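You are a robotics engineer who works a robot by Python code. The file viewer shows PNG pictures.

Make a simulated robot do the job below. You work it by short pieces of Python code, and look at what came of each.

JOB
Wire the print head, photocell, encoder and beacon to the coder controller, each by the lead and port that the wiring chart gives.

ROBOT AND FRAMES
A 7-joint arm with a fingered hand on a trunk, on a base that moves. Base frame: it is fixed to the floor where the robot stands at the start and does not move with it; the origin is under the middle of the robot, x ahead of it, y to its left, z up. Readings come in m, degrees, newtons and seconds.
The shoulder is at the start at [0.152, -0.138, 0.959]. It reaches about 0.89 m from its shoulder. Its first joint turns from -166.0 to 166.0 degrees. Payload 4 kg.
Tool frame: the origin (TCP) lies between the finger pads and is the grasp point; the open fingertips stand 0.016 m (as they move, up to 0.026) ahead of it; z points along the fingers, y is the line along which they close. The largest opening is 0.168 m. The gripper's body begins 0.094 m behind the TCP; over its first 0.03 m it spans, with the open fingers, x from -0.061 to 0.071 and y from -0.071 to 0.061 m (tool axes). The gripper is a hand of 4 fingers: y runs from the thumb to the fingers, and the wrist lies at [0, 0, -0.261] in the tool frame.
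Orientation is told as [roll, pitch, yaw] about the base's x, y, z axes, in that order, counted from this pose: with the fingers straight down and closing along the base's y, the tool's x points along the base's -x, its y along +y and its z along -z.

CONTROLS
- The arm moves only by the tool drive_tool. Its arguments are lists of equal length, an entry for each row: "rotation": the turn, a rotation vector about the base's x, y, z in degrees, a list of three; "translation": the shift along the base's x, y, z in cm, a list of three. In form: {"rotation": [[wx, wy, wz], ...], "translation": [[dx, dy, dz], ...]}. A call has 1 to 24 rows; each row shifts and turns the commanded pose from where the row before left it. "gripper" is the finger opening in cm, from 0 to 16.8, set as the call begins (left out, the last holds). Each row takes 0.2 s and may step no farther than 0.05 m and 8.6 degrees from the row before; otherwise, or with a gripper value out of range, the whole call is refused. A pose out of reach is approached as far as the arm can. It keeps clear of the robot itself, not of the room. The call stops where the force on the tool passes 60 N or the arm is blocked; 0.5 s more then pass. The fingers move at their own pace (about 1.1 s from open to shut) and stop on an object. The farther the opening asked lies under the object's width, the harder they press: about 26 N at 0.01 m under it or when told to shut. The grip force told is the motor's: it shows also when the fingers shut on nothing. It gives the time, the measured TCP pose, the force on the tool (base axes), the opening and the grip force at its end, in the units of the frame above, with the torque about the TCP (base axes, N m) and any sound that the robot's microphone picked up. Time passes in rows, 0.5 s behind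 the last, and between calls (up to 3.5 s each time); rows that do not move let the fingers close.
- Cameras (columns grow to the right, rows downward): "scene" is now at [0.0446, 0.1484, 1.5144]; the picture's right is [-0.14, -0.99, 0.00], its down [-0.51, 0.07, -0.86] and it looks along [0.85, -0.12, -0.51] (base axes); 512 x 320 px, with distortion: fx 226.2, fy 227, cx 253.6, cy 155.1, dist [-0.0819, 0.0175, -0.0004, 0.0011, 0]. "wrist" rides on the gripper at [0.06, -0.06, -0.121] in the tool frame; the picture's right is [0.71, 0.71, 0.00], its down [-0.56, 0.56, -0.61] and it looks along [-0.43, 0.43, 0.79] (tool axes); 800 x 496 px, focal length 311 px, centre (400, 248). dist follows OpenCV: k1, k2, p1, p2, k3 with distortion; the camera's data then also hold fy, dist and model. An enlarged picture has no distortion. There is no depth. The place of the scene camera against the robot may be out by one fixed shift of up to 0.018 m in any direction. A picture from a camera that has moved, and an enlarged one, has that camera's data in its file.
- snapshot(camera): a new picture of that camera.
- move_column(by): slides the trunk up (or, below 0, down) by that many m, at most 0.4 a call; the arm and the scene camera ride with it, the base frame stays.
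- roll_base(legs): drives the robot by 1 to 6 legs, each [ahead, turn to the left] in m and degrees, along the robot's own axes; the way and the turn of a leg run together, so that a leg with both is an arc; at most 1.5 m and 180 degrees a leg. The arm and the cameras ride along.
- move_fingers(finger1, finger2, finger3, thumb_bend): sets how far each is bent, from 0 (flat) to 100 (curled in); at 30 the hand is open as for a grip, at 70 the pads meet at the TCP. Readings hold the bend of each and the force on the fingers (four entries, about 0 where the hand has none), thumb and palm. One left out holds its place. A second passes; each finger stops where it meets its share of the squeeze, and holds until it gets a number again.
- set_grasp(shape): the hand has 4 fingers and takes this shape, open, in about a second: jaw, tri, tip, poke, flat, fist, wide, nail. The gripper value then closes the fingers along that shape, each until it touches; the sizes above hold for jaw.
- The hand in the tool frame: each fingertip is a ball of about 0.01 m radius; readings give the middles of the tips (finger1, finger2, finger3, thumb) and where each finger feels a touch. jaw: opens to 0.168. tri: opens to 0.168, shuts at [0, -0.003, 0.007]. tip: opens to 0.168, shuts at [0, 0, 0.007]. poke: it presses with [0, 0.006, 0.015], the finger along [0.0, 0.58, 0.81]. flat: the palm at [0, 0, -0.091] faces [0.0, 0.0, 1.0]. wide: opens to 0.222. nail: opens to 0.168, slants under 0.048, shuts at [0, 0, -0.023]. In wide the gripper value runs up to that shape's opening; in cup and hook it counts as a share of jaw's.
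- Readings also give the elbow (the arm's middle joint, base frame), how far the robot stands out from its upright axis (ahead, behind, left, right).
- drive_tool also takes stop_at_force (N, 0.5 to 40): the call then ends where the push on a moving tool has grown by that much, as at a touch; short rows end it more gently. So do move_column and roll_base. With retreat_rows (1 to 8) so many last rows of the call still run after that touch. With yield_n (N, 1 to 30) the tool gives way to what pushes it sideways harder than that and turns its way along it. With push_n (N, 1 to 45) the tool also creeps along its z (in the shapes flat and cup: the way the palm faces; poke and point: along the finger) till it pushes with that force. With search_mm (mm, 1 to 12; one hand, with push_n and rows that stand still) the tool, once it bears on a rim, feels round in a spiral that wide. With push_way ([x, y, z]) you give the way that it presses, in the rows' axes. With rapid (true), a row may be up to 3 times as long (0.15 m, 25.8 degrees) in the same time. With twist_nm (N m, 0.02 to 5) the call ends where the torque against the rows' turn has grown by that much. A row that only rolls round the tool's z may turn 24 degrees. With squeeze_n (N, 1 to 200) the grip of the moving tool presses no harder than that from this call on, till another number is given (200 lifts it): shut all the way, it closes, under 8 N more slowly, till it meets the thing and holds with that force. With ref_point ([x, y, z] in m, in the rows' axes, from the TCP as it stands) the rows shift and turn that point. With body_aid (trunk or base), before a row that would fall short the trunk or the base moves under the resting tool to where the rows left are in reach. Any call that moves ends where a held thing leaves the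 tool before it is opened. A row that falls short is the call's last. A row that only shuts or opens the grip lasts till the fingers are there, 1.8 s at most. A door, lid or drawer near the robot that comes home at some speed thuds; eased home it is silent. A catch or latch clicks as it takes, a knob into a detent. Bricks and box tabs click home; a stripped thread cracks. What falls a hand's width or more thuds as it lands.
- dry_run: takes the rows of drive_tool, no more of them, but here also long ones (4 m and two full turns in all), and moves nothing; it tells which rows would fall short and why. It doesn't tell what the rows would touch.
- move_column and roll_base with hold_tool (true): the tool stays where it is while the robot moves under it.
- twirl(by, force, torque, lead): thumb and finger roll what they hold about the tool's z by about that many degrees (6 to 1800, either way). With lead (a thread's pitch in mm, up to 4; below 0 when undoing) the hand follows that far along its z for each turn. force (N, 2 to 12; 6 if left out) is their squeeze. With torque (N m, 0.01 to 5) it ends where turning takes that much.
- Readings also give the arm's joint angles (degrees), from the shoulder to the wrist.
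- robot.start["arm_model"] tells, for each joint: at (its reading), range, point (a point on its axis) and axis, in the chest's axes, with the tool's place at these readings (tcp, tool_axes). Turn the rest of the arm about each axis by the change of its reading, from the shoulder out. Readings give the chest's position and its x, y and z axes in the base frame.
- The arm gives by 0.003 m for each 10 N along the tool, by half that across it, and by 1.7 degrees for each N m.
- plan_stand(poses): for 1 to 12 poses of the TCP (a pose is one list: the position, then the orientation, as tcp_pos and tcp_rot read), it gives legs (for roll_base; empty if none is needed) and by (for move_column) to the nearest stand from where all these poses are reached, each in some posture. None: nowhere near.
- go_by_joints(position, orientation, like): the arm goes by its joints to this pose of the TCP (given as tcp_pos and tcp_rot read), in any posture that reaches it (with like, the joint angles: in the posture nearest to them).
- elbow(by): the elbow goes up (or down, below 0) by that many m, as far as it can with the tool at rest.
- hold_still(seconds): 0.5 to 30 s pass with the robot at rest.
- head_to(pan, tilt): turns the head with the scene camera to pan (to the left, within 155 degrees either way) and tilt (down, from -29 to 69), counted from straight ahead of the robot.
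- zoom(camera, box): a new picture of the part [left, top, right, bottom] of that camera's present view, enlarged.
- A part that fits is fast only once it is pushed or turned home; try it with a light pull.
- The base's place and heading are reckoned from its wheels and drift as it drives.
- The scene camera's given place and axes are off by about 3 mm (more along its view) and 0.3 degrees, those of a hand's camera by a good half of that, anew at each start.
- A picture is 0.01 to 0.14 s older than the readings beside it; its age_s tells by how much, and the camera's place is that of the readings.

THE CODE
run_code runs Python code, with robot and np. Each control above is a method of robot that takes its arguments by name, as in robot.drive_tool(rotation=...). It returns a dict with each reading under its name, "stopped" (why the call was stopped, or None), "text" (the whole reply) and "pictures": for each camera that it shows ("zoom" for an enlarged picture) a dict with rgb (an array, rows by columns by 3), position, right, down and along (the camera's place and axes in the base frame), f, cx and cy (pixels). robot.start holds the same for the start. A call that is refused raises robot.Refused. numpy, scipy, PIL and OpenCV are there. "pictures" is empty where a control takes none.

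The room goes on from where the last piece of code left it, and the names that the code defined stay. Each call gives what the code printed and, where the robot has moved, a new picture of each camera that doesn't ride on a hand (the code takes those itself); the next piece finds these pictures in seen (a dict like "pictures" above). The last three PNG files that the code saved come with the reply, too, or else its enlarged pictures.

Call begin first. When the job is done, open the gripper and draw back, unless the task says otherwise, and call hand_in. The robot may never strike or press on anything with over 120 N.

Request:
begin()

```text
The code runs in /workdir/runs/start0.
t: 0.0
tcp_pos: [0.4236, -0.1492, 1.118]
tcp_rot: [0.0, 0.0, 0.0]
force: [0.5, 0.1, 0.2]
moment: [0.01, 0.0, 0.02]
gripper_width: 0.168
grip_force: 0.0
shape: jaw
bend: [30.0, 30.0, 30.0, 30.0]
finger forces: [0.1, 0.0, 0.0, 0.1, 0.0, 0.0]
fingertips: [[0.0924, 0.0003, 0.0076], [-0.0007, 0.0932, 0.0067], [-0.0932, 0.0005, 0.0071], [0.0002, -0.093, 0.0068]]
joint angles: [56.2, -53.6, -9.5, 91.5, -0.1, 98.0, -92.5]
elbow: [0.1429, -0.1375, 1.3041]
trunk travel left (down, up): [-0.523, 0.067]
robot x, y, heading: [0.0019, 0.0008, 0.0]
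stands out: [0.528, 0.255, 0.267, 0.267]
chest position: [0.0006, 0.0001, 1.0382]
chest axes: [[1.0, 0.0, 0.0], [0.0, 1.0, 0.0], [0.0, 0.0, 1.0]]
head pan, tilt: [-7.9, 30.8]
at 0 s; pictures: scene
```

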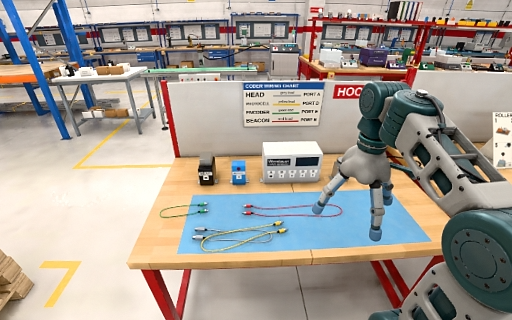

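```python
from PIL import Image
def save(p,name):
    Image.fromarray(np.asarray(p['rgb']).astype(np.uint8)).save(name)
print({k:v for k,v in robot.start.items() if k not in('pictures','text')})
r=robot.zoom(camera='scene',box=[235,75,335,135]); save(r['pictures']['zoom'],'z1.png')
print(r['text'])
r=robot.zoom(camera='scene',box=[185,130,345,195]); save(r['pictures']['zoom'],'z2.png')
r=robot.zoom(camera='scene',box=[150,180,350,270]); save(r['pictures']['zoom'],'z3.png')
```

```text
{'stopped': None, 't': 0.0, 'tcp_pos': [0.4236, -0.1492, 1.118], 'tcp_rot': [0.0, 0.0, 0.0], 'force': [0.5, 0.1, 0.2], 'moment': [0.01, 0.0, 0.02], 'gripper_width': 0.168, 'grip_force': 0.0, 'shape': 'jaw', 'bend': [30.0, 30.0, 30.0, 30.0], 'finger forces': [0.1, 0.0, 0.0, 0.1, 0.0, 0.0], 'fingertips': [[0.0924, 0.0003, 0.0076], [-0.0007, 0.0932, 0.0067], [-0.0932, 0.0005, 0.0071], [0.0002, -0.093, 0.0068]], 'joint angles': [56.2, -53.6, -9.5, 91.5, -0.1, 98.0, -92.5], 'elbow': [0.1429, -0.1375, 1.3041], 'trunk travel left (down, up)': [-0.523, 0.067], 'robot x, y, heading': [0.0019, 0.0008, 0.0], 'stands out': [0.528, 0.255, 0.267, 0.267], 'chest position': [0.0006, 0.0001, 1.0382], 'chest axes': [[1.0, 0.0, 0.0], [0.0, 1.0, 0.0], [0.0, 0.0, 1.0]], 'head pan, tilt': [-7.9, 30.8], 'arm_model': {'at': [56.16, -53.65, -9.54, 91.51, -0.06, 98.03, -92.46], 'range': [[-164.0, 164.0], [-135.0, 135.0], [-84.0, 118.0], [2.0, 147.0], [-84.0, 84.0], [-115.0, 115.0], [-172.0, 172.0]], 'point': [[0.06, 0.0, -0.1597], [0.1524, -0.1379, -0.0797], [0.1524, -0.1379, 0.0001], [0.1444, -0.1375, 0.2647], [0.3487, -0.1465, 0.3298], [0.4228, -0.1497, 0.3403], [0.4228, -0.1497, 0.2703]], 'axis': [[0.0, 0.0, -1.0], [0.0, 0.0, -1.0], [0.0439, 0.999, 0.0], [0.0439, 0.999, 0.0], [0.1395, -0.0062, -0.9902], [0.0429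, 0.9991, -0.0002], [-0.0001, -0.0002, -1.0]], 'slides': [False, False, False, False, False, False, False], 'tcp': [0.4227, -0.1497, 0.0795], 'tool_axes': [[-1.0, 0.0, 0.0001], [0.0, 1.0, -0.0002], [-0.0001, -0.0002, -1.0]]}}
5.04 times; it has an f, cx and cy of its own
at 0 s; pictures: z1.png, z2.png, z3.png
```

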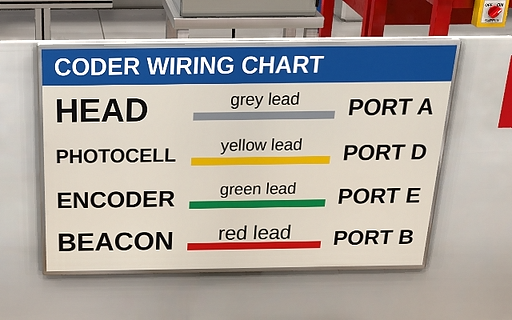

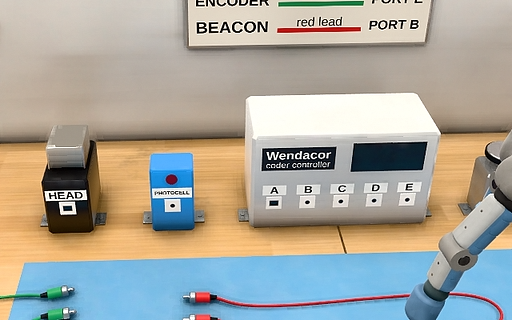

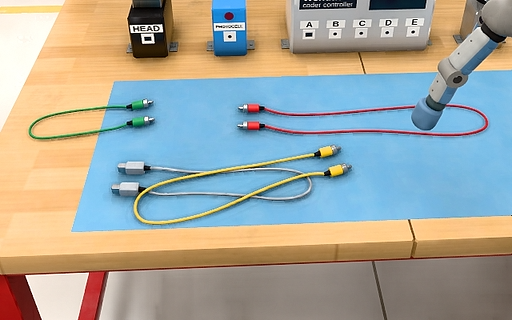

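```python
r=robot.snapshot(camera='wrist'); p=r['pictures']['wrist']; save(p,'w0.png')
print({k:v for k,v in p.items() if k!='rgb'})
print({k:v for k,v in robot.start['pictures']['scene'].items() if k!='rgb'})
r=robot.zoom(camera='scene',box=[180,190,265,243]); save(r['pictures']['zoom'],'z2.png')
r=robot.zoom(camera='scene',box=[255,138,340,191]); save(r['pictures']['zoom'],'z3.png')
print({k:v for k,v in r['pictures']['zoom'].items() if k!='rgb'})
```

```text
{'position': array([ 0.3627, -0.2102,  1.2387]), 'right': array([-7.072e-01,  7.070e-01, -2.000e-04]), 'down': array([0.5577, 0.558 , 0.6145]), 'along': array([ 0.4346,  0.4344, -0.7889]), 'f': 310.7, 'cx': 400.0, 'cy': 248.0, 'age_s': 0.021}
{'position': array([0.0446, 0.1484, 1.5144]), 'right': array([-0.1383, -0.9904,  0.    ]), 'down': array([-0.5072,  0.0708, -0.8589]), 'along': array([ 0.8507, -0.1187, -0.5121]), 'f': 226.2, 'cx': 253.6, 'cy': 155.1, 'fy': 227.0, 'dist': array([-0.0819,  0.0175, -0.0004,  0.0011,  0.    ]), 'model': 'radial', 'age_s': 0.024}
{'position': array([0.0446, 0.1484, 1.5144]), 'right': array([-0.1383, -0.9904,  0.    ]), 'down': array([-0.5072,  0.0708, -0.8589]), 'along': array([ 0.8507, -0.1187, -0.5121]), 'f': 1345.0, 'cx': -8.3, 'cy': 103.3, 'age_s': 0.024}
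at 0 s; pictures: w0.png, z2.png, z3.png
```

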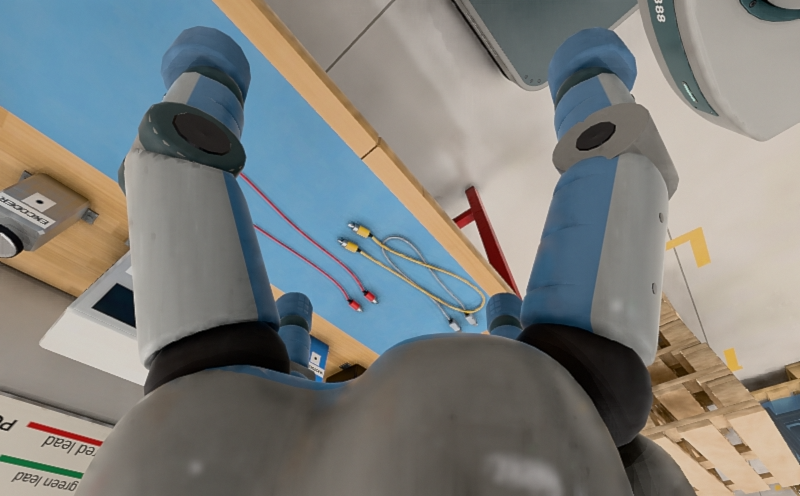

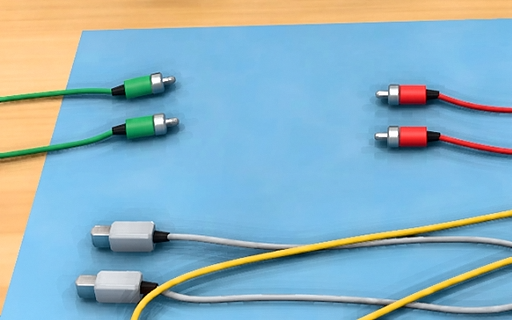

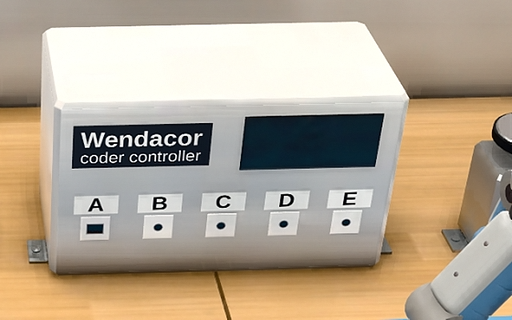

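```python
import cv2, time
from scipy.spatial.transform import Rotation as Rot
R0=np.diag([-1.,1.,-1.])
def rpy2R(rpy): return Rot.from_euler('xyz',rpy,degrees=True).as_matrix()@R0
def R2rpy(R): return Rot.from_matrix(R@R0.T).as_euler('xyz',degrees=True)
def ray(p,u,v):
    if 'dist' in p and p.get('dist') is not None:
        K=np.array([[p['f'],0,p['cx']],[0,p.get('fy',p['f']),p['cy']],[0,0,1]])
        xy=cv2.undistortPointsIter(np.array([[[u,v]]],float),K,np.array(p['dist']),None,None,(3,100,1e-10))[0,0]
    else: xy=((u-p['cx'])/p['f'],(v-p['cy'])/p['f'])
    d=np.array(p['along'])+xy[0]*np.array(p['right'])+xy[1]*np.array(p['down'])
    return np.array(p['position']),d/np.linalg.norm(d)
def onplane(p,u,v,val,ax=2):
    o,d=ray(p,u,v); return o+d*(val-o[ax])/d[ax]
def proj(p,X):
    X=np.asarray(X,float)-p['position']; c=np.array([X@p['right'],X@p['down'],X@p['along']])
    x,y=c[0]/c[2],c[1]/c[2]
    if 'dist' in p and p.get('dist') is not None:
        k1,k2,p1,p2,k3=p['dist']; r2=x*x+y*y; g=1+k1*r2+k2*r2*r2+k3*r2**3
        x,y=x*g+2*p1*x*y+p2*(r2+2*x*x), y*g+p1*(r2+2*y*y)+2*p2*x*y
    return np.array([p['cx']+p['f']*x,p['cy']+p.get('fy',p['f'])*y])
def tri(obs):
    A=np.zeros((3,3));b=np.zeros(3)
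    rs=[ray(*o) for o in obs]
    for o,d in rs:
        M=np.eye(3)-np.outer(d,d);A+=M;b+=M@o
    X=np.linalg.solve(A,b)
    return X,[round(float(np.linalg.norm(np.cross(X-o,d))),4) for o,d in rs]
last={'r':robot.start}
def brief(r):
    print('t',r['t'],'pos',r['tcp_pos'],'rot',r['tcp_rot'],'F',r['force'],'M',r['moment'],'w',r['gripper_width'],'gf',r['grip_force'],'stop',r['stopped'])
def pose():
    r=last['r']; return np.array(r['tcp_pos'],float),rpy2R(r['tcp_rot'])
def rows_to(P,R=None,step=0.04,astep=7.5,start=None):
    p0,Rc=pose() if start is None else start
    if R is None: R=Rc
    d=np.asarray(P,float)-p0; w=Rot.from_matrix(R@Rc.T).as_rotvec(degrees=True)
    n=int(max(1,np.ceil(np.linalg.norm(d)/step),np.ceil(np.linalg.norm(w)/astep)))
    return [list(map(float,w/n))]*n,[list(map(float,d/n*100))]*n
def goto(P,R=None,step=0.04,astep=7.5,quiet=False,**kw):
    ro,tr=rows_to(P,R,step,astep)
    for i in range(0,len(ro),24):
        r=robot.drive_tool(rotation=ro[i:i+24],translation=tr[i:i+24],**kw); last['r']=r
        if r['stopped']: break
    if not quiet: brief(r)
    return r
w0=p
s0=robot.start['pictures']['scene']
print(tri([(s0,245,205.5),(w0,354,306)]),tri([(s0,245,213),(w0,372,298)]))
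r=goto([0.33,-0.45,1.15])
print(r['text'])
```

```text
(array([0.79864062, 0.08138383, 0.79126624]), [0.0065, 0.0065]) (array([0.74528535, 0.08683326, 0.79893286]), [0.006, 0.006])
t 2.8 pos [0.3324, -0.4481, 1.151] rot [0.0, 0.0, 0.0] F [0.3, 0.8, -0.4] M [0.0, 0.03, -0.01] w 0.168 gf 0.1 stop None
t: 2.8
tcp_pos: [0.3324, -0.4481, 1.151]
tcp_rot: [0.0, 0.0, 0.0]
force: [0.3, 0.8, -0.4]
moment: [0.0, 0.03, -0.01]
gripper_width: 0.168
grip_force: 0.1
shape: jaw
bend: [30.0, 30.0, 30.0, 30.0]
finger forces: [0.1, 0.0, 0.1, 0.0, 0.0, 0.0]
fingertips: [[0.0924, 0.0003, 0.0076], [-0.0007, 0.0932, 0.0067], [-0.0932, 0.0005, 0.0071], [0.0002, -0.093, 0.0068]]
joint angles: [76.4, -25.3, 17.6, 51.9, 0.0, 110.5, -141.0]
elbow: [0.1713, -0.2489, 1.2776]
joints allow a turn about the tool's z of: [330.0, -30.0]
trunk travel left (down, up): [-0.523, 0.067]
robot x, y, heading: [0.0019, 0.0008, 0.0]
stands out: [0.436, 0.255, 0.267, 0.554]
chest position: [0.0007, -0.0, 1.0382]
chest axes: [[1.0, 0.0, -0.0001], [0.0, 1.0, 0.0001], [0.0001, -0.0001, 1.0]]
head pan, tilt: [-7.9, 30.8]
at 3 s; pictures: scene
```

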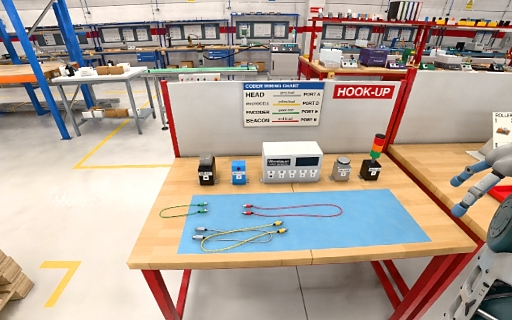

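```python
s1=seen['scene']
Z={}
def zm(name,box,cam='scene'):
    r=robot.zoom(camera=cam,box=box); p=r['pictures']['zoom']; Z[name]=p; save(p,name+'.png'); return p
zm('a',[320,130,405,190]); zm('b',[185,145,270,198]); zm('c',[185,205,300,262])
for nm,(u,v) in dict(head=(206,177),pc=(239,177),A=(271,174),E=(313,173),enc=(342,174),bea=(372,172),fl=(128,265),fr=(476,246),g=(203,204),gr=(200,229),y=(280,223),red=(247,206)).items():
    print(nm,onplane(s1,u,v,0.79).round(3))
```

```text
head [1.055 0.267 0.79 ]
pc [1.031 0.09  0.79 ]
A [ 1.035 -0.086  0.79 ]
E [ 1.011 -0.319  0.79 ]
enc [ 0.978 -0.477  0.79 ]
bea [ 0.97  -0.658  0.79 ]
fl [0.56  0.525 0.79 ]
fr [ 0.441 -0.785  0.79 ]
g [0.845 0.273 0.79 ]
gr [0.697 0.278 0.79 ]
y [ 0.685 -0.052  0.79 ]
red [0.805 0.073 0.79 ]
at 3 s; pictures: a.png, b.png, c.png
```

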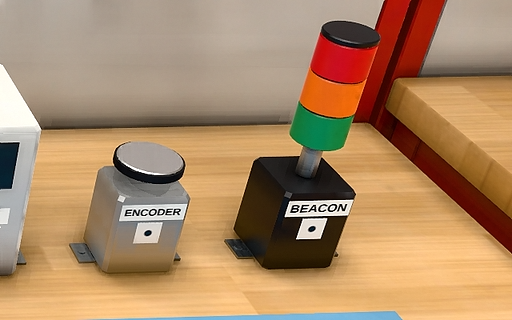

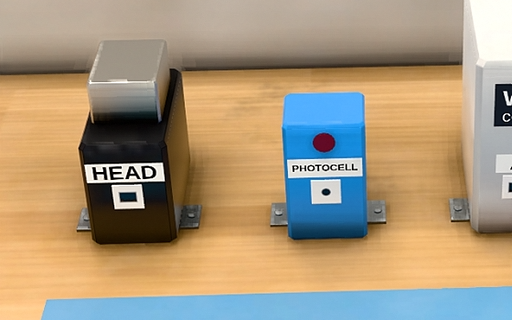

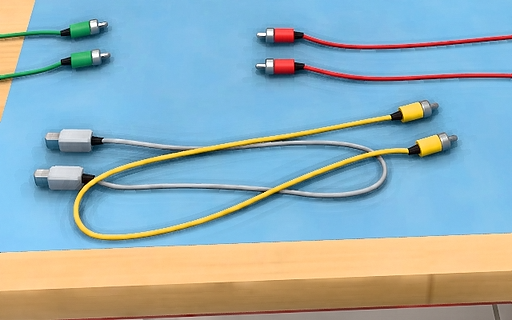

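```python
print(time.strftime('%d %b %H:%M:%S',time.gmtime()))
def fing(r): print(r['shape'],'bend',r['bend'],'w',r['gripper_width'],'tips',r['fingertips'],'ff',r['finger forces'])
def grip(w,n=1,**kw):
    r=robot.drive_tool(rotation=[[0,0,0]]*n,translation=[[0,0,0]]*n,gripper=w,**kw); last['r']=r; return r
r=goto([0.45,-0.2,1.15])
for sh in ['tip','tri','nail']:
    r=robot.set_grasp(shape=sh); fing(r)
    for w in [6,4,2,0]:
        r=grip(w); fing(r)
        if w==2: 
            zm('h_'+sh,[280,90,460,260])
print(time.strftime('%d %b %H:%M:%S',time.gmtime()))
```

```text
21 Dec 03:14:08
t 5.0 pos [0.4491, -0.2008, 1.1495] rot [0.0, 0.0, 0.0] F [-0.4, 1.0, -0.1] M [0.0, -0.01, 0.03] w 0.168 gf 0.1 stop None
tip bend [7.0, 30.0, 8.0, 30.0] w 0.168 tips [[0.1207, 0.0006, -0.0089], [-0.0007, 0.0932, 0.0067], [-0.121, 0.0006, -0.0092], [0.0002, -0.093, 0.0068]] ff [0.0, 0.0, 0.0, 0.0, 0.1, 0.1]
tip bend [5.0, 55.0, 5.0, 56.0] w 0.0593 tips [[0.1243, -0.0005, -0.0119], [-0.0003, 0.04, 0.0069], [-0.1236, -0.0003, -0.0119], [0.0002, -0.0386, 0.0069]] ff [0.0, 0.0, 0.0, 0.1, 0.1, 0.0]
tip bend [5.0, 61.0, 5.0, 61.0] w 0.0391 tips [[0.1243, -0.0005, -0.0119], [-0.0002, 0.0283, 0.0071], [-0.1236, -0.0003, -0.0119], [-0.0002, -0.0287, 0.0076]] ff [0.0, 0.1, 0.0, 0.1, 0.0, 0.1]
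tip bend [4.0, 65.0, 4.0, 66.0] w 0.0196 tips [[0.1243, 0.0004, -0.013], [-0.0004, 0.0202, 0.006], [-0.1234, -0.0001, -0.0129], [0.0006, -0.0188, 0.0068]] ff [0.0, 0.0, 0.0, 0.0, 0.1, 0.0]
tip bend [6.0, 71.0, 6.0, 70.0] w 0.0001 tips [[0.123, -0.0003, -0.0116], [-0.0006, 0.0082, 0.0057], [-0.1214, -0.001, -0.0105], [-0.0004, -0.0043, 0.0054]] ff [0.0, 0.0, 0.0, 0.0, 0.0, 0.1]
tri bend [29.0, 33.0, 29.0, 30.0] w 0.1678 tips [[0.0949, 0.0007, 0.0049], [0.0001, 0.0866, 0.0102], [-0.0948, -0.0001, 0.0063], [0.0001, -0.0879, 0.0084]] ff [0.1, 0.1, 0.0, 0.0, 0.1, 0.0]
tri bend [56.0, 56.0, 56.0, 56.0] w 0.0595 tips [[0.0393, 0.0005, 0.007], [0.0002, 0.0389, 0.0057], [-0.039, -0.0002, 0.0053], [-0.0005, -0.0391, 0.0071]] ff [0.0, 0.0, 0.1, 0.0, 0.1, 0.1]
tri bend [61.0, 61.0, 61.0, 60.0] w 0.0398 tips [[0.0283, 0.0002, 0.0054], [0.0, 0.0279, 0.0058], [-0.0284, -0.0008, 0.0064], [0.0005, -0.0287, 0.0057]] ff [0.0, 0.0, 0.0, 0.0, 0.1, 0.0]
tri bend [66.0, 66.0, 66.0, 65.0] w 0.0201 tips [[0.0173, 0.0, 0.0063], [-0.0006, 0.0189, 0.0056], [-0.0181, 0.0001, 0.0061], [-0.0003, -0.0188, 0.0062]] ff [0.1, 0.0, 0.0, 0.0, 0.0, 0.0]
tri bend [69.0, 69.0, 69.0, 70.0] w 0.0 tips [[0.0106, 0.0003, 0.0088], [-0.0004, 0.0102, 0.0066], [-0.0104, -0.0001, 0.0077], [-0.0005, -0.01, 0.0072]] ff [0.0, 0.0, 0.1, 0.0, 0.0, 0.0]
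nail bend [9.0, 34.0, 10.0, 30.0] w 0.1673 tips [[0.1192, -0.0004, -0.0088], [-0.0003, 0.084, 0.0106], [-0.1181, 0.0007, -0.0074], [0.0005, -0.0873, 0.0086]] ff [0.0, 0.0, 0.0, 0.1, 0.0, 0.1]
nail bend [8.0, 61.0, 9.0, 46.0] w 0.0614 tips [[0.1208, -0.0002, -0.0108], [0.0005, 0.0328, -0.0066], [-0.1198, 0.0, -0.009], [0.0002, -0.035, -0.0093]] ff [0.0, 0.0, 0.1, 0.1, 0.1, 0.0]
nail bend [6.0, 67.0, 5.0, 45.0] w 0.0403 tips [[0.1243, 0.0007, -0.0132], [0.0002, 0.0287, -0.0225], [-0.1242, 0.0004, -0.0134], [-0.0004, -0.0307, -0.0235]] ff [0.0, 0.1, 0.0, 0.1, 0.0, 0.1]
nail bend [9.0, 75.0, 9.0, 52.0] w 0.0189 tips [[0.1182, 0.0003, -0.009], [-0.0009, 0.0171, -0.0262], [-0.1205, 0.0005, -0.0088], [-0.0005, -0.017, -0.0259]] ff [0.0, 0.0, 0.1, 0.0, 0.0, 0.0]
nail bend [9.0, 79.0, 9.0, 60.0] w 0.0001 tips [[0.1182, 0.0003, -0.009], [-0.0006, 0.0067, -0.0256], [-0.1205, 0.0005, -0.0088], [-0.0003, -0.0061, -0.0246]] ff [0.0, 0.0, 0.1, 0.1, 0.0, 0.1]
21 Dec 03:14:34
at 26 s; pictures: scene, h_tip.png, h_tri.png, h_nail.png
```

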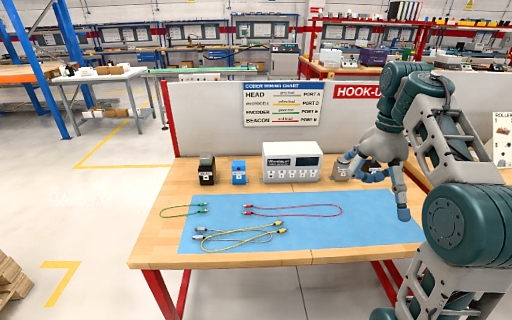

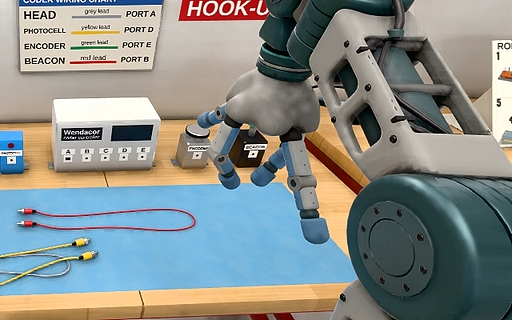

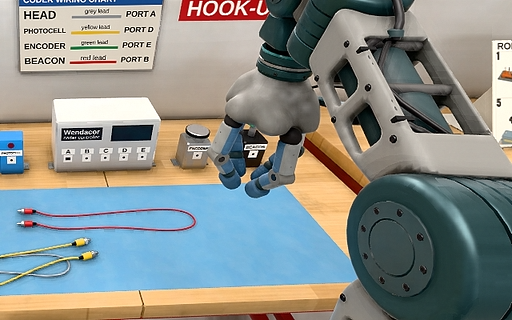

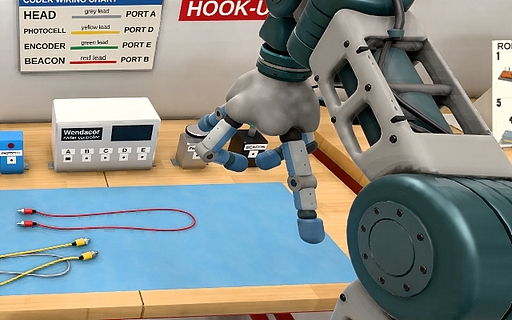

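```python
r=robot.set_grasp(shape='tip'); fing(r)
for b in [0,20,45,60,80,90,100]:
    r=robot.move_fingers(finger1=b); fing(r)
zm('h1',[300,90,460,260])
r=robot.move_fingers(finger3=100); fing(r)
r=robot.move_fingers(finger3=100); fing(r)
zm('h2',[300,90,460,260])
r=robot.move_fingers(finger2=64,thumb_bend=64); fing(r)
last['r']=r
r=robot.snapshot(camera='wrist'); save(r['pictures']['wrist'],'w1.png')
```

```text
tip bend [4.0, 35.0, 5.0, 31.0] w 0.1641 tips [[0.1241, 0.0, -0.0135], [-0.0004, 0.0833, 0.0099], [-0.1241, -0.0005, -0.0121], [0.0002, -0.0863, 0.0083]] ff [0.0, 0.0, 0.0, 0.0, 0.1, 0.1]
fingers bend [0.0, 30.0, 4.0, 30.0] w 0.1453 tips [[0.1281, 0.0003, -0.0163], [-0.0002, 0.0928, 0.0064], [-0.1243, 0.0003, -0.0128], [-0.0006, -0.0928, 0.0071]] ff [0.0, 0.1, 0.0, 0.0, 0.0, 0.0]
fingers bend [20.0, 30.0, 4.0, 30.0] w 0.1268 tips [[0.1064, 0.0005, -0.001], [-0.0002, 0.0928, 0.0064], [-0.1243, 0.0003, -0.0128], [-0.0006, -0.0928, 0.0071]] ff [0.0, 0.0, 0.0, 0.0, 0.0, 0.0]
fingers bend [36.0, 30.0, 4.0, 30.0] w 0.1082 tips [[0.0808, 0.0, 0.008], [-0.0002, 0.0928, 0.0064], [-0.1243, 0.0003, -0.0128], [-0.0006, -0.0928, 0.0071]] ff [0.0, 0.0, 0.0, 0.0, 0.0, 0.0]
fingers bend [58.0, 30.0, 4.0, 30.0] w 0.0839 tips [[0.0336, -0.0002, 0.0075], [-0.0002, 0.0928, 0.0064], [-0.1243, 0.0003, -0.0128], [-0.0006, -0.0928, 0.0071]] ff [0.0, 0.0, 0.1, 0.0, 0.0, 0.0]
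fingers bend [77.0, 30.0, 4.0, 30.0] w 0.0789 tips [[-0.0011, -0.0008, -0.0061], [-0.0002, 0.0928, 0.0064], [-0.1243, 0.0003, -0.0128], [-0.0006, -0.0928, 0.0071]] ff [0.1, 0.0, 0.0, 0.0, 0.1, 0.0]
fingers bend [89.0, 30.0, 4.0, 30.0] w 0.0867 tips [[-0.0208, 0.0001, -0.0297], [-0.0002, 0.0928, 0.0064], [-0.1243, 0.0003, -0.0128], [-0.0006, -0.0928, 0.0071]] ff [0.1, 0.0, 0.0, 0.0, 0.0, 0.0]
fingers bend [99.0, 30.0, 4.0, 30.0] w 0.0965 tips [[-0.0245, -0.0002, -0.0495], [-0.0002, 0.0928, 0.0064], [-0.1243, 0.0003, -0.0128], [-0.0006, -0.0928, 0.0071]] ff [0.1, 0.0, 0.0, 0.1, 0.1, 0.2]
fingers bend [100.0, 30.0, 35.0, 30.0] w 0.0979 tips [[-0.0243, 0.0, -0.0526], [-0.0002, 0.0928, 0.0064], [-0.0821, 0.0003, 0.0125], [-0.0006, -0.0928, 0.0071]] ff [0.0, 0.0, 0.0, 0.0, 0.0, 0.0]
fingers bend [100.0, 30.0, 57.0, 30.0] w 0.0979 tips [[-0.0243, 0.0, -0.0526], [-0.0002, 0.0928, 0.0064], [-0.0328, -0.0002, 0.0152], [-0.0006, -0.0928, 0.0071]] ff [0.0, 0.0, 0.0, 0.0, 0.0, 0.0]
fingers bend [100.0, 51.0, 79.0, 63.0] w 0.0521 tips [[-0.022, 0.0011, -0.0514], [0.0004, 0.0486, 0.0131], [0.0085, -0.0003, -0.0045], [-0.0006, -0.0232, 0.0052]] ff [0.1, 0.0, 0.1, 0.0, 0.1, 0.0]
at 39 s; pictures: scene, h1.png, h2.png, w1.png
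```

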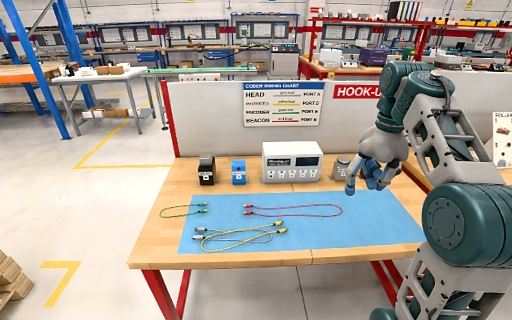

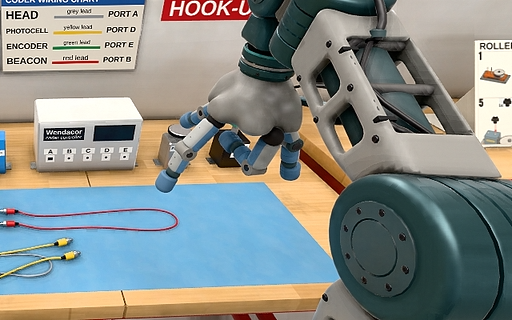

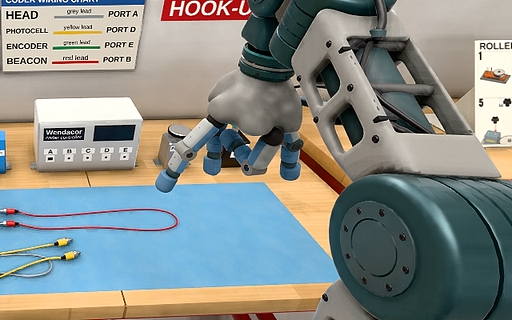

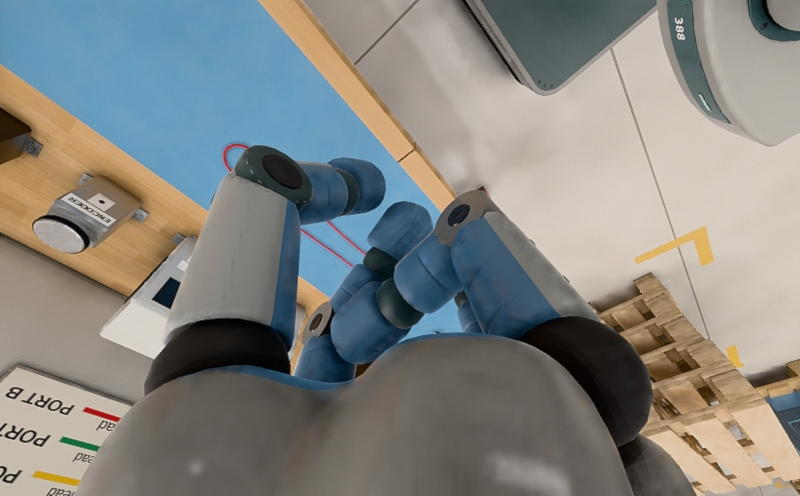

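```python
r=robot.hold_still(seconds=1.5); fing(r); last['r']=r
C=s1['position']; P=np.array([0.42,0.08,1.27]); d=P-C; d/=np.linalg.norm(d)
z=np.cross([0,0,1],d); z/=np.linalg.norm(z)
for sg in (1,-1):
    y=sg*d; x=np.cross(y,z); R=np.c_[x,y,z]
    ro,tr=rows_to(P,R,step=1,astep=400)
    print(sg,R2rpy(R).round(1),robot.dry_run(rotation=ro,translation=tr)['text'])
```

```text
fingers bend [100.0, 64.0, 87.0, 64.0] w 0.0528 tips [[-0.0211, 0.0004, -0.054], [-0.0001, 0.0221, 0.0068], [0.0182, -0.0004, -0.023], [-0.0005, -0.022, 0.0074]] ff [0.0, 0.0, 0.0, 0.1, 0.1, 0.1]
1 [-90.   57.4 169.7] would fall short: row 1 (row 1: joint 6 at its end (1 is at the shoulder); short by 0.283 m and 136.0 degrees; the last pose is in reach with the trunk moved by -0.1 m; with body_aid the robot looks for a place from which the rows are in reach)
fingertips at the last pose, as now bent (base frame): [[0.397, 0.027, 1.252], [0.438, 0.082, 1.258], [0.423, 0.054, 1.285], [0.401, 0.089, 1.282]]
-1 [ 90.  -57.4 -10.3] would fall short: row 1 (row 1: joint 6 at its end (1 is at the shoulder); short by 0.213 m and 69.0 degrees; the last pose is in reach with the trunk moved by -0.1 m; with body_aid the robot looks for a place from which the rows are in reach)
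fingertips at the last pose, as now bent (base frame): [[0.42, 0.023, 1.288], [0.4, 0.089, 1.282], [0.404, 0.058, 1.255], [0.438, 0.082, 1.258]]
at 41 s; pictures: scene
```

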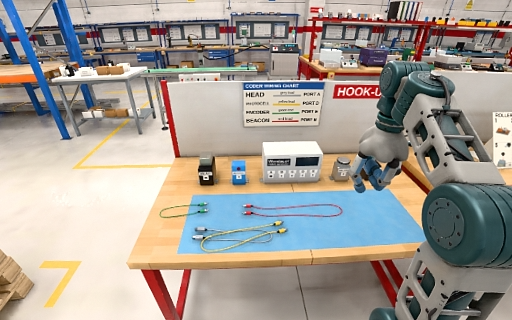

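```python
P=np.array([0.52,0.0,1.22]); R=rpy2R([0,0,-107])
ro,tr=rows_to(P,R); print(robot.dry_run(rotation=ro,translation=tr)['text'])
r=goto(P,R); fing(r); print(r['joint angles'])
def toolpt(x): 
    p,R=pose(); return p+R@np.asarray(x,float)
def zoom_at(name,X,half=43,cam='scene',asp=0.625):
    p=robot.snapshot(camera=cam)['pictures'][cam]
    u,v=proj(p,X); H,W=p['rgb'].shape[:2]
    hv=half*H/W
    u=min(max(u,half),W-half); v=min(max(v,hv),H-hv)
    return zm(name,[float(u-half),float(v-hv),float(u+half),float(v+hv)],cam)
def grid_overlay(p,name,sc=2):
    im=cv2.resize(np.ascontiguousarray(p['rgb']).astype(np.uint8),None,fx=sc,fy=sc,interpolation=cv2.INTER_CUBIC)
    for x in np.arange(-0.08,0.081,0.02):
        a=proj(p,toolpt([x,0,0.02]))*sc;b=proj(p,toolpt([x,0,-0.14]))*sc
        cv2.line(im,tuple(map(int,a)),tuple(map(int,b)),(255,0,0) if abs(x)<1e-6 else (255,255,0),1)
    for z in np.arange(-0.14,0.021,0.02):
        a=proj(p,toolpt([-0.08,0,z]))*sc;b=proj(p,toolpt([0.08,0,z]))*sc
        cv2.line(im,tuple(map(int,a)),tuple(map(int,b)),(255,0,0) if abs(z)<1e-6 else (255,255,0),1)
    for t in last['r']['fingertips']:
        cv2.circle(im,tuple(map(int,proj(p,toolpt(t))*sc)),4,(255,0,255),-1)
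    Image.fromarray(im).save(name)
r=robot.move_fingers(finger2=20,thumb_bend=20); r=robot.hold_still(seconds=1.5); last['r']=r; fing(r)
p=zoom_at('h1',toolpt([0,0,-0.05]),60); grid_overlay(p,'h2.png')
```

```text
would fall short: row 11, 12, 13, 14, 15 (row 11: joint 6 at its end (1 is at the shoulder); short by 0.008 m and 4.0 degrees; the last pose is in reach with the trunk moved by 0.05 m; with body_aid the robot looks for a place from which the rows are in reach)
fingertips at the last pose, as now bent (base frame): [[0.513, -0.022, 1.274], [0.541, -0.008, 1.213], [0.524, 0.015, 1.243], [0.498, 0.005, 1.213]]
t 43.6 pos [0.4958, -0.0616, 1.1971] rot [0.2, -0.2, -74.8] F [0.1, 0.3, -0.3] M [0.01, 0.03, 0.0] w 0.0544 gf 0.0 stop None
fingers bend [100.0, 64.0, 88.0, 64.0] w 0.0544 tips [[-0.0219, -0.0007, -0.0554], [-0.0002, 0.0221, 0.007], [0.0181, -0.0001, -0.0268], [-0.0005, -0.022, 0.0074]] ff [0.1, 0.0, 0.0, 0.0, 0.1, 0.1]
[8.1, 0.0, -1.5, 66.0, -0.2, 115.1, -23.0]
fingers bend [100.0, 20.0, 88.0, 20.0] w 0.1071 tips [[-0.0217, 0.0004, -0.0557], [0.0003, 0.1061, 0.0003], [0.0181, -0.0001, -0.0268], [-0.0001, -0.1064, -0.0007]] ff [0.1, 0.0, 0.0, 0.1, 0.1, 0.0]
at 46 s; pictures: scene, h1.png, h2.png
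```

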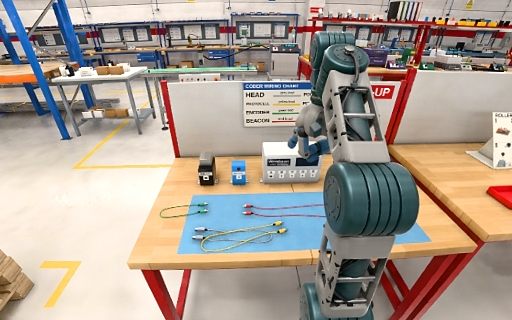

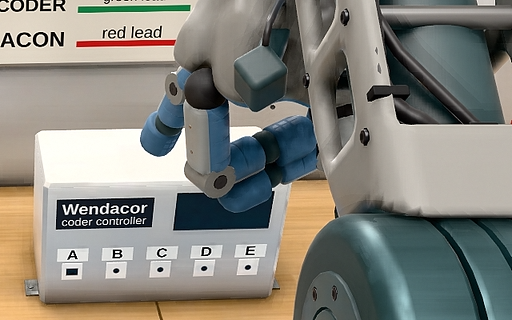

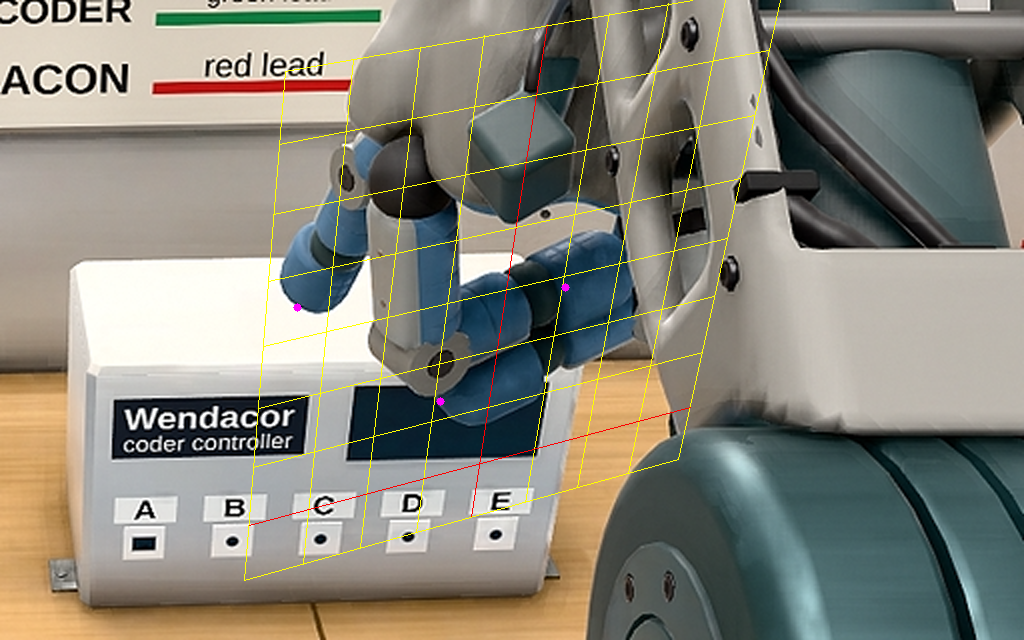

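```python
def dry(P,R):
    ro,tr=rows_to(P,R)
    if len(ro)>24: ro,tr=rows_to(P,R,step=0.2,astep=30)
    return robot.dry_run(rotation=ro,translation=tr)['text'].split('\n')[0]
C=seen['scene']['position']
for P in ([0.55,0.2,1.1],[0.5,0.25,1.15]):
  P=np.array(P); d=P-C; d/=np.linalg.norm(d)
  for a in (0,30,60):
    z0=np.cross([0,0,1],d); z0/=np.linalg.norm(z0); dn=np.cross(z0,d); dn*=-np.sign(dn[2])
    z=z0*np.cos(np.radians(a))+dn*np.sin(np.radians(a))
    y=d; x=np.cross(y,z); R=np.c_[x,y,z]
    print(P,a,R2rpy(R).round(1),dry(P,R))
```

```text
[0.55 0.2  1.1 ] 0 [ -90.    50.7 -174.2] would fall short: row 1, 2, 3, 4, 5, 6, 7, 8, 9, 10, 11, 12, 13, 14 (row 1: joint 6 at its end (1 is at the shoulder); short by 0.016 m and 6.0 degrees; no clear posture reaches the last pose from here; it does with the base 0.2 m ahead and 0.0 to the left and the trunk moved by -0.3; it does with the tool turned by [12.0, 1.0, -10.0] degrees about the base axes; with body_aid the robot looks for a place from which the rows are in reach)
[0.55 0.2  1.1 ] 30 [ -58.5   42.1 -131.8] would fall short: row 1, 2, 3, 4, 5, 6, 7, 8, 9, 10 (row 1: joint 6 at its end (1 is at the shoulder); short by 0.023 m and 6.0 degrees; no clear posture reaches the last pose from here; it does with the base 0.3 m ahead and 0.0 to the left and the trunk moved by -0.15; it does with the tool turned by [6.0, -10.0, -28.0] degrees about the base axes; with body_aid the robot looks for a place from which the rows are in reach)
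[0.55 0.2  1.1 ] 60 [ -43.3   22.8 -104.2] would fall short: row 1, 2, 3, 4, 5, 6, 7, 8 (row 1: joint 6 at its end (1 is at the shoulder); short by 0.029 m and 6.0 degrees; no clear posture reaches the last pose from here; it does with the base 0.45 m ahead and 0.0 to the left; with body_aid the robot looks for a place from which the rows are in reach)
[0.5  0.25 1.15] 0 [ -90.    52.  -167.4] would fall short: row 1, 2, 3, 4, 5, 6, 7, 8, 9, 10, 11, 12, 13 (row 1: joint 6 at its end (1 is at the shoulder); short by 0.021 m and 7.0 degrees; no clear posture reaches the last pose from here; it does with the base 0.2 m ahead and 0.0 to the left and the trunk moved by -0.3; it does with the tool turned by [12.0, 3.0, -9.0] degrees about the base axes; with body_aid the robot looks for a place from which the rows are in reach)
[0.5  0.25 1.15] 30 [ -57.4   43.  -124.3] would fall short: row 1, 2, 3, 4, 5, 6, 7, 8, 9, 10 (row 1: joint 6 at its end (1 is at the shoulder); short by 0.027 m and 6.0 degrees; no clear posture reaches the last pose from here; it does with the base 0.3 m ahead and 0.0 to the left; it does with the tool turned by [8.0, -9.0, -28.0] degrees about the base axes; with body_aid the robot looks for a place from which the rows are in reach)
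[0.5  0.25 1.15] 60 [-42.1  23.2 -97. ] would fall short: row 1, 2, 3, 4, 5, 6, 7, 8 (row 1: joint 6 at its end (1 is at the shoulder); short by 0.034 m and 6.0 degrees; no clear posture reaches the last pose from here; it does with the base 0.45 m ahead and 0.0 to the left; with body_aid the robot looks for a place from which the rows are in reach)
at 46 s; pictures: scene
```

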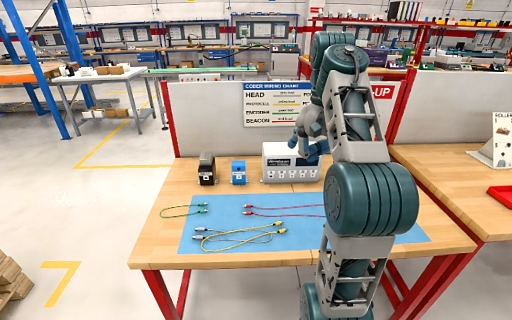

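```python
from scipy.optimize import least_squares
AM=robot.start['arm_model']; Q0=np.array(AM['at']); RNG=np.array(AM['range'])
PT=np.array(AM['point']); AX=np.array(AM['axis']); AX/=np.linalg.norm(AX,axis=1)[:,None]
TA=np.array(AM['tool_axes']).T
def rodr(a,t):
    K=np.array([[0,-a[2],a[1]],[a[2],0,-a[0]],[-a[1],a[0],0]]); return np.eye(3)+np.sin(t)*K+(1-np.cos(t))*K@K
def fk(q,pts=False):
    R=np.eye(3); t=np.zeros(3); P=[]
    for i in range(7):
        P.append(R@PT[i]+t)
        Ri=rodr(AX[i],np.radians(q[i]-Q0[i])); t=t+R@(PT[i]-Ri@PT[i]); R=R@Ri
    p=R@np.array(AM['tcp'])+t
    return (p,R@TA,np.array(P)) if pts else (p,R@TA)
def chest(r=None):
    r=r or last['r']; return np.array(r['chest position']),np.array(r['chest axes']).T
def ik(P,R,ch=None,q0=None,n=8):
    c,Rc=ch or chest(); Pl=Rc.T@(np.asarray(P)-c); Rl=Rc.T@R
    mid=RNG.mean(1); hw=(RNG[:,1]-RNG[:,0])/2
    def f(q):
        p,Rr=fk(q); return np.r_[(p-Pl)*100,Rot.from_matrix(Rr@Rl.T).as_rotvec()*30,0.05*((q-mid)/hw)**3]
    out=[]; rs=np.random.RandomState(0)
    for k in range(n):
        s=np.clip(q0,RNG[:,0]+1,RNG[:,1]-1) if (k==0 and q0 is not None) else mid+hw*rs.uniform(-.7,.7,7)
        o=least_squares(f,s,bounds=(RNG[:,0],RNG[:,1]),max_nfev=60)
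        e=np.linalg.norm(o.fun[:6])
        if e<0.1: out.append((float(np.min(hw-np.abs(o.x-mid))),o.x.round(0)))
    out.sort(key=lambda a:-a[0]); return out
r=last['r']; c,Rc=chest(); p_,R_=fk(r['joint angles']); print(c+Rc@p_,R2rpy(Rc@R_),r['tcp_pos'],r['tcp_rot'])
def Rgrip(head,tilt,flip=False):
    # head: heading (deg) the plug tip points to; tilt from vertical
    f=np.array([np.cos(np.radians(head)),np.sin(np.radians(head)),0]); t=np.radians(tilt)
    z=f*np.sin(t)+np.array([0,0,-1])*np.cos(t); y=np.cross([0,0,1],f)
    if flip: y=-y
    return np.c_[np.cross(y,z),y,z]
t0=time.time()
for nm,P,h in [('ins',[0.75,0,0.84],0),('ins',[0.65,0,0.84],0),('insR',[0.7,-0.3,0.84],0),('insL',[0.7,0.2,0.84],0),('pickL',[0.55,0.1,0.8],90),('pickL',[0.45,-0.1,0.8],90),('pickR',[0.55,-0.1,0.8],-90),('pickR',[0.5,-0.3,0.8],-90)]:
  for dz in (0,-0.15):
    o=ik(P,Rgrip(h,45),ch=(np.array([0,0,1.038+dz]),np.eye(3)),n=5)
    print(nm,P,dz,o[:2])
print(time.time()-t0)
```

```text
[ 0.4962473  -0.06236195  1.19741795] [  0.20278504  -0.27526495 -74.74894039] [0.4957, -0.0617, 1.1971] [0.2, -0.3, -74.8]
ins [0.75, 0, 0.84] 0 [(41.004103458771795, array([ 37., -55.,  36., 106.,  12.,  -6., -76.])), (35.204522650806155, array([ -28.,   42.,   33.,  112.,  -10.,   -9., -102.]))]
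ins [0.75, 0, 0.84] -0.15 [(41.29837875390196, array([ 26., -40.,  14., 106.,  10.,  16., -83.])), (39.034204928325025, array([ 21., -32.,  12., 108.,   8.,  15., -84.]))]
ins [0.65, 0, 0.84] 0 [(29.305090951250847, array([ 57., -85.,  31., 118.,  20.,  -9., -66.])), (28.823506057564913, array([ -56.,   84.,   30.,  118.,  -20.,   -9., -114.]))]
ins [0.65, 0, 0.84] -0.15 [(31.665334610624456, array([ 50., -78.,   7., 115.,  20.,  15., -75.])), (30.26329507316457, array([ 48., -76.,   6., 117.,  20.,  15., -75.]))]
insR [0.7, -0.3, 0.84] 0 [(44.360736823289386, array([  56.,  -28.,   38.,  103.,  -19.,   -2., -111.])), (41.39976315425851, array([  48.,  -16.,   37.,  106.,  -22.,   -3., -114.]))]
insR [0.7, -0.3, 0.84] -0.15 [(48.49925769579092, array([  47.,  -16.,   19.,   99.,  -23.,   20., -105.])), (47.05357254783381, array([  40.,   -4.,   18.,  100.,  -26.,   20., -107.]))]
insL [0.7, 0.2, 0.84] 0 [(40.41557646819351, array([ 15., -60.,  37., 107.,  30.,   1., -55.])), (40.173398014000085, array([ 14., -59.,  37., 107.,  30.,   1., -55.]))]
insL [0.7, 0.2, 0.84] -0.15 [(43.39572054190863, array([  8., -51.,  16., 104.,  31.,  21., -69.])), (37.749878047424204, array([-47.,  31.,  11., 109.,  11.,  15., -82.]))]
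pickL [0.55, 0.1, 0.8] 0 [(28.22867792445348, array([  75.,  -77.,   60.,   75.,  -54.,   29., -144.])), (24.953010653125148, array([  70.,  -72.,   56.,   82.,  -53.,   27., -147.]))]
pickL [0.55, 0.1, 0.8] -0.15 [(21.679349996845893, array([  57.,  -55.,   33.,   91.,  -62.,   37., -133.]))]
pickL [0.45, -0.1, 0.8] 0 [(19.652098178266584, array([  6.,  53.,  42., 113., -44.,  58., 152.])), (19.497723581035984, array([  3.,  56.,  42., 112., -44.,  59., 153.]))]
pickL [0.45, -0.1, 0.8] -0.15 [(8.448121678183938, array([  75.,  -44.,   29.,  100.,  -76.,   51., -149.]))]
pickR [0.55, -0.1, 0.8] 0 [(34.21984868351743, array([-46.,  43.,  46., 104.,  50.,  22., -20.])), (33.95947776312906, array([-32.,  23.,  43., 113.,  49.,  23., -12.]))]
pickR [0.55, -0.1, 0.8] -0.15 [(22.32098676374755, array([-43.,  37.,  26., 102.,  62.,  37., -40.])), (22.16802312149457, array([-39.,  32.,  24., 105.,  62.,  37., -38.]))]
pickR [0.5, -0.3, 0.8] 0 [(39.932613026579176, array([-36.,  64.,  44., 107.,  39.,   3., -39.])), (33.35108839511899, array([-28.,  53.,  41., 114.,  40.,   2., -35.]))]
pickR [0.5, -0.3, 0.8] -0.15 [(41.20966003580019, array([-34.,  61.,  22., 105.,  43.,  22., -54.])), (35.568204266997284, array([-26.,  51.,  18., 111.,  44.,  21., -52.]))]
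13.691230058670044
at 46 s; pictures: none, as the robot has not moved
```

```python
def goto(P,R=None,step=0.04,astep=7.5,quiet=False,**kw):
    if R is None: R=pose()[1]
    ro,tr=rows_to(P,R,step,astep)
    for i in range(0,len(ro),24):
        r=robot.drive_tool(rotation=ro[i:i+24],translation=tr[i:i+24],**kw); last['r']=r
        if r['stopped'] or 'short' in r['text']: break
    p,Rn=pose(); e=np.linalg.norm(p-P); a=np.degrees(Rot.from_matrix(Rn@R.T).magnitude())
    if not quiet: brief(r)
    if (e>0.006 or a>2) and not r['stopped']: print('!! MISS',round(e,4),round(a,1),[l for l in r['text'].split('\n') if 'short' in l or 'joint' in l])
    for l in r['text'].split('\n'):
        if 'sound' in l or 'click' in l or 'thud' in l: print('SOUND',l)
    return r
r=goto([0.5,-0.15,1.08],rpy2R([0,0,0]))
r=robot.move_fingers(finger2=58,thumb_bend=58); last['r']=r
r=goto([0.62,0.12,1.0],Rgrip(85,40)); print(r['joint angles'],r['stands out']); fing(r)
p=zoom_at('h1',toolpt([0,0,-0.04]),43); grid_overlay(p,'h2.png')
r=robot.snapshot(camera='wrist'); save(r['pictures']['wrist'],'w1.png')
```

```text
t 48.9 pos [0.5004, -0.1514, 1.0777] rot [0.1, 0.3, -0.1] F [-0.1, 0.1, 0.6] M [0.0, -0.03, 0.0] w 0.1072 gf 0.0 stop None
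t 54.3 pos [0.6199, 0.1202, 1.0014] rot [-0.2, -40.0, 85.6] F [-0.7, -0.1, 0.1] M [0.0, -0.01, -0.03] w 0.0605 gf 0.0 stop None
[18.8, -9.4, 26.7, 85.4, -69.4, 46.9, -123.6] [0.701, 0.255, 0.267, 0.267]
fingers bend [100.0, 57.0, 88.0, 57.0] w 0.0605 tips [[-0.0217, 0.0004, -0.0557], [-0.0004, 0.037, 0.0066], [0.0181, -0.0001, -0.0268], [0.0006, -0.0372, 0.0069]] ff [0.0, 0.0, 0.0, 0.0, 0.0, 0.1]
at 54 s; pictures: scene, h1.png, h2.png, w1.png
```

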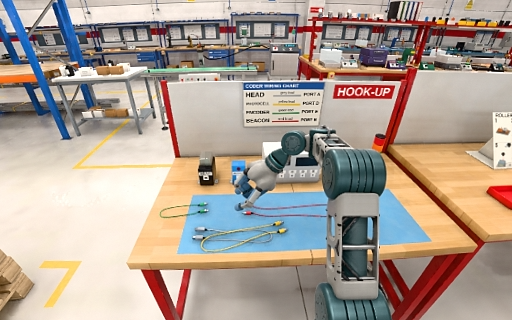

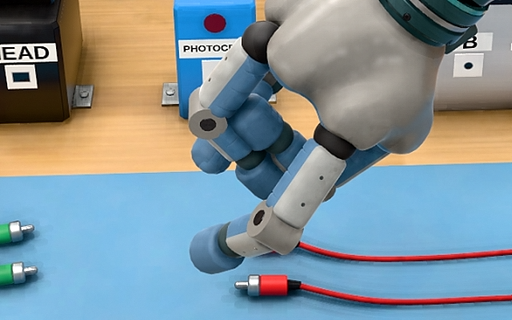

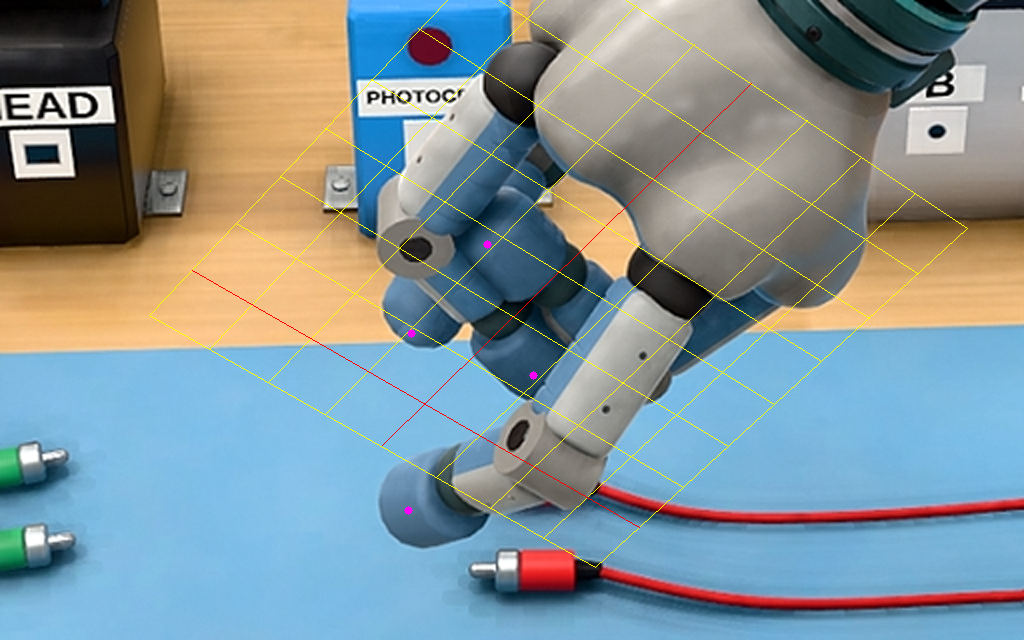

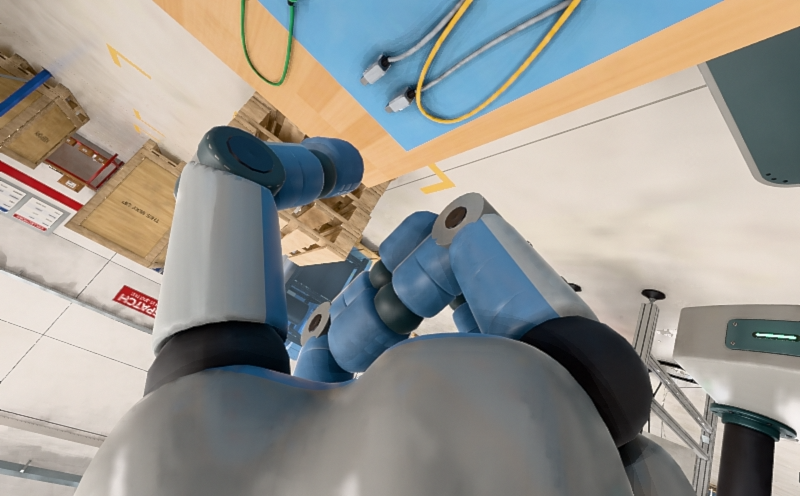

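```python
w1=r['pictures']['wrist']
def to_tool(X):
    p,R=pose(); return R.T@(np.asarray(X)-p)
def on_tool_plane(p,u,v,val,ax=1):
    o,d=ray(p,u,v); P,R=pose(); o=R.T@(o-P); d=R.T@d; return o+d*(val-o[ax])/d[ax]
print('upper knuckle',on_tool_plane(Z['h1'],208,124,0.012), on_tool_plane(w1,315,322,-0.012))
print('lower knuckle',on_tool_plane(w1,457,215,-0.012))
print('column top',onplane(w1,760,430,0.0,0),onplane(w1,690,385,0.1,0),onplane(w1,690,310,0.1,0))
r=robot.head_to(pan=-10,tilt=65); last['r']=r; print(r['pictures'].keys())
r=goto([0.62,0.12,1.0],Rgrip(125,40))
r=robot.snapshot(camera='wrist'); save(r['pictures']['wrist'],'w1.png'); w2=r['pictures']['wrist']
```

```text
upper knuckle [-0.04226145  0.012      -0.05044343] [-0.03743328 -0.012      -0.03814865]
lower knuckle [ 0.0374969  -0.012      -0.03953977]
column top [0.         0.14272015 0.89611649] [0.1        0.18745186 0.88653927] [0.1        0.20073233 0.77019342]
dict_keys([])
t 56.5 pos [0.6196, 0.1221, 0.9997] rot [-0.5, -39.8, 94.3] F [-0.2, -0.1, 0.1] M [0.0, 0.0, -0.02] w 0.0605 gf 0.0 stop None
!! MISS 0.0022 31.0 ['joint angles: [23.5, -16.2, 38.0, 66.7, -83.0, 50.7, -113.6]', 'out of reach, approached as far as the arm can: row 2 (row 2: joint 5 at its end (1 is at the shoulder); short by 0.001 m and 4.0 degrees)', "joints allow a turn about the tool's z of: [290.0, -60.0]"]
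at 56 s; pictures: scene, w1.png
```

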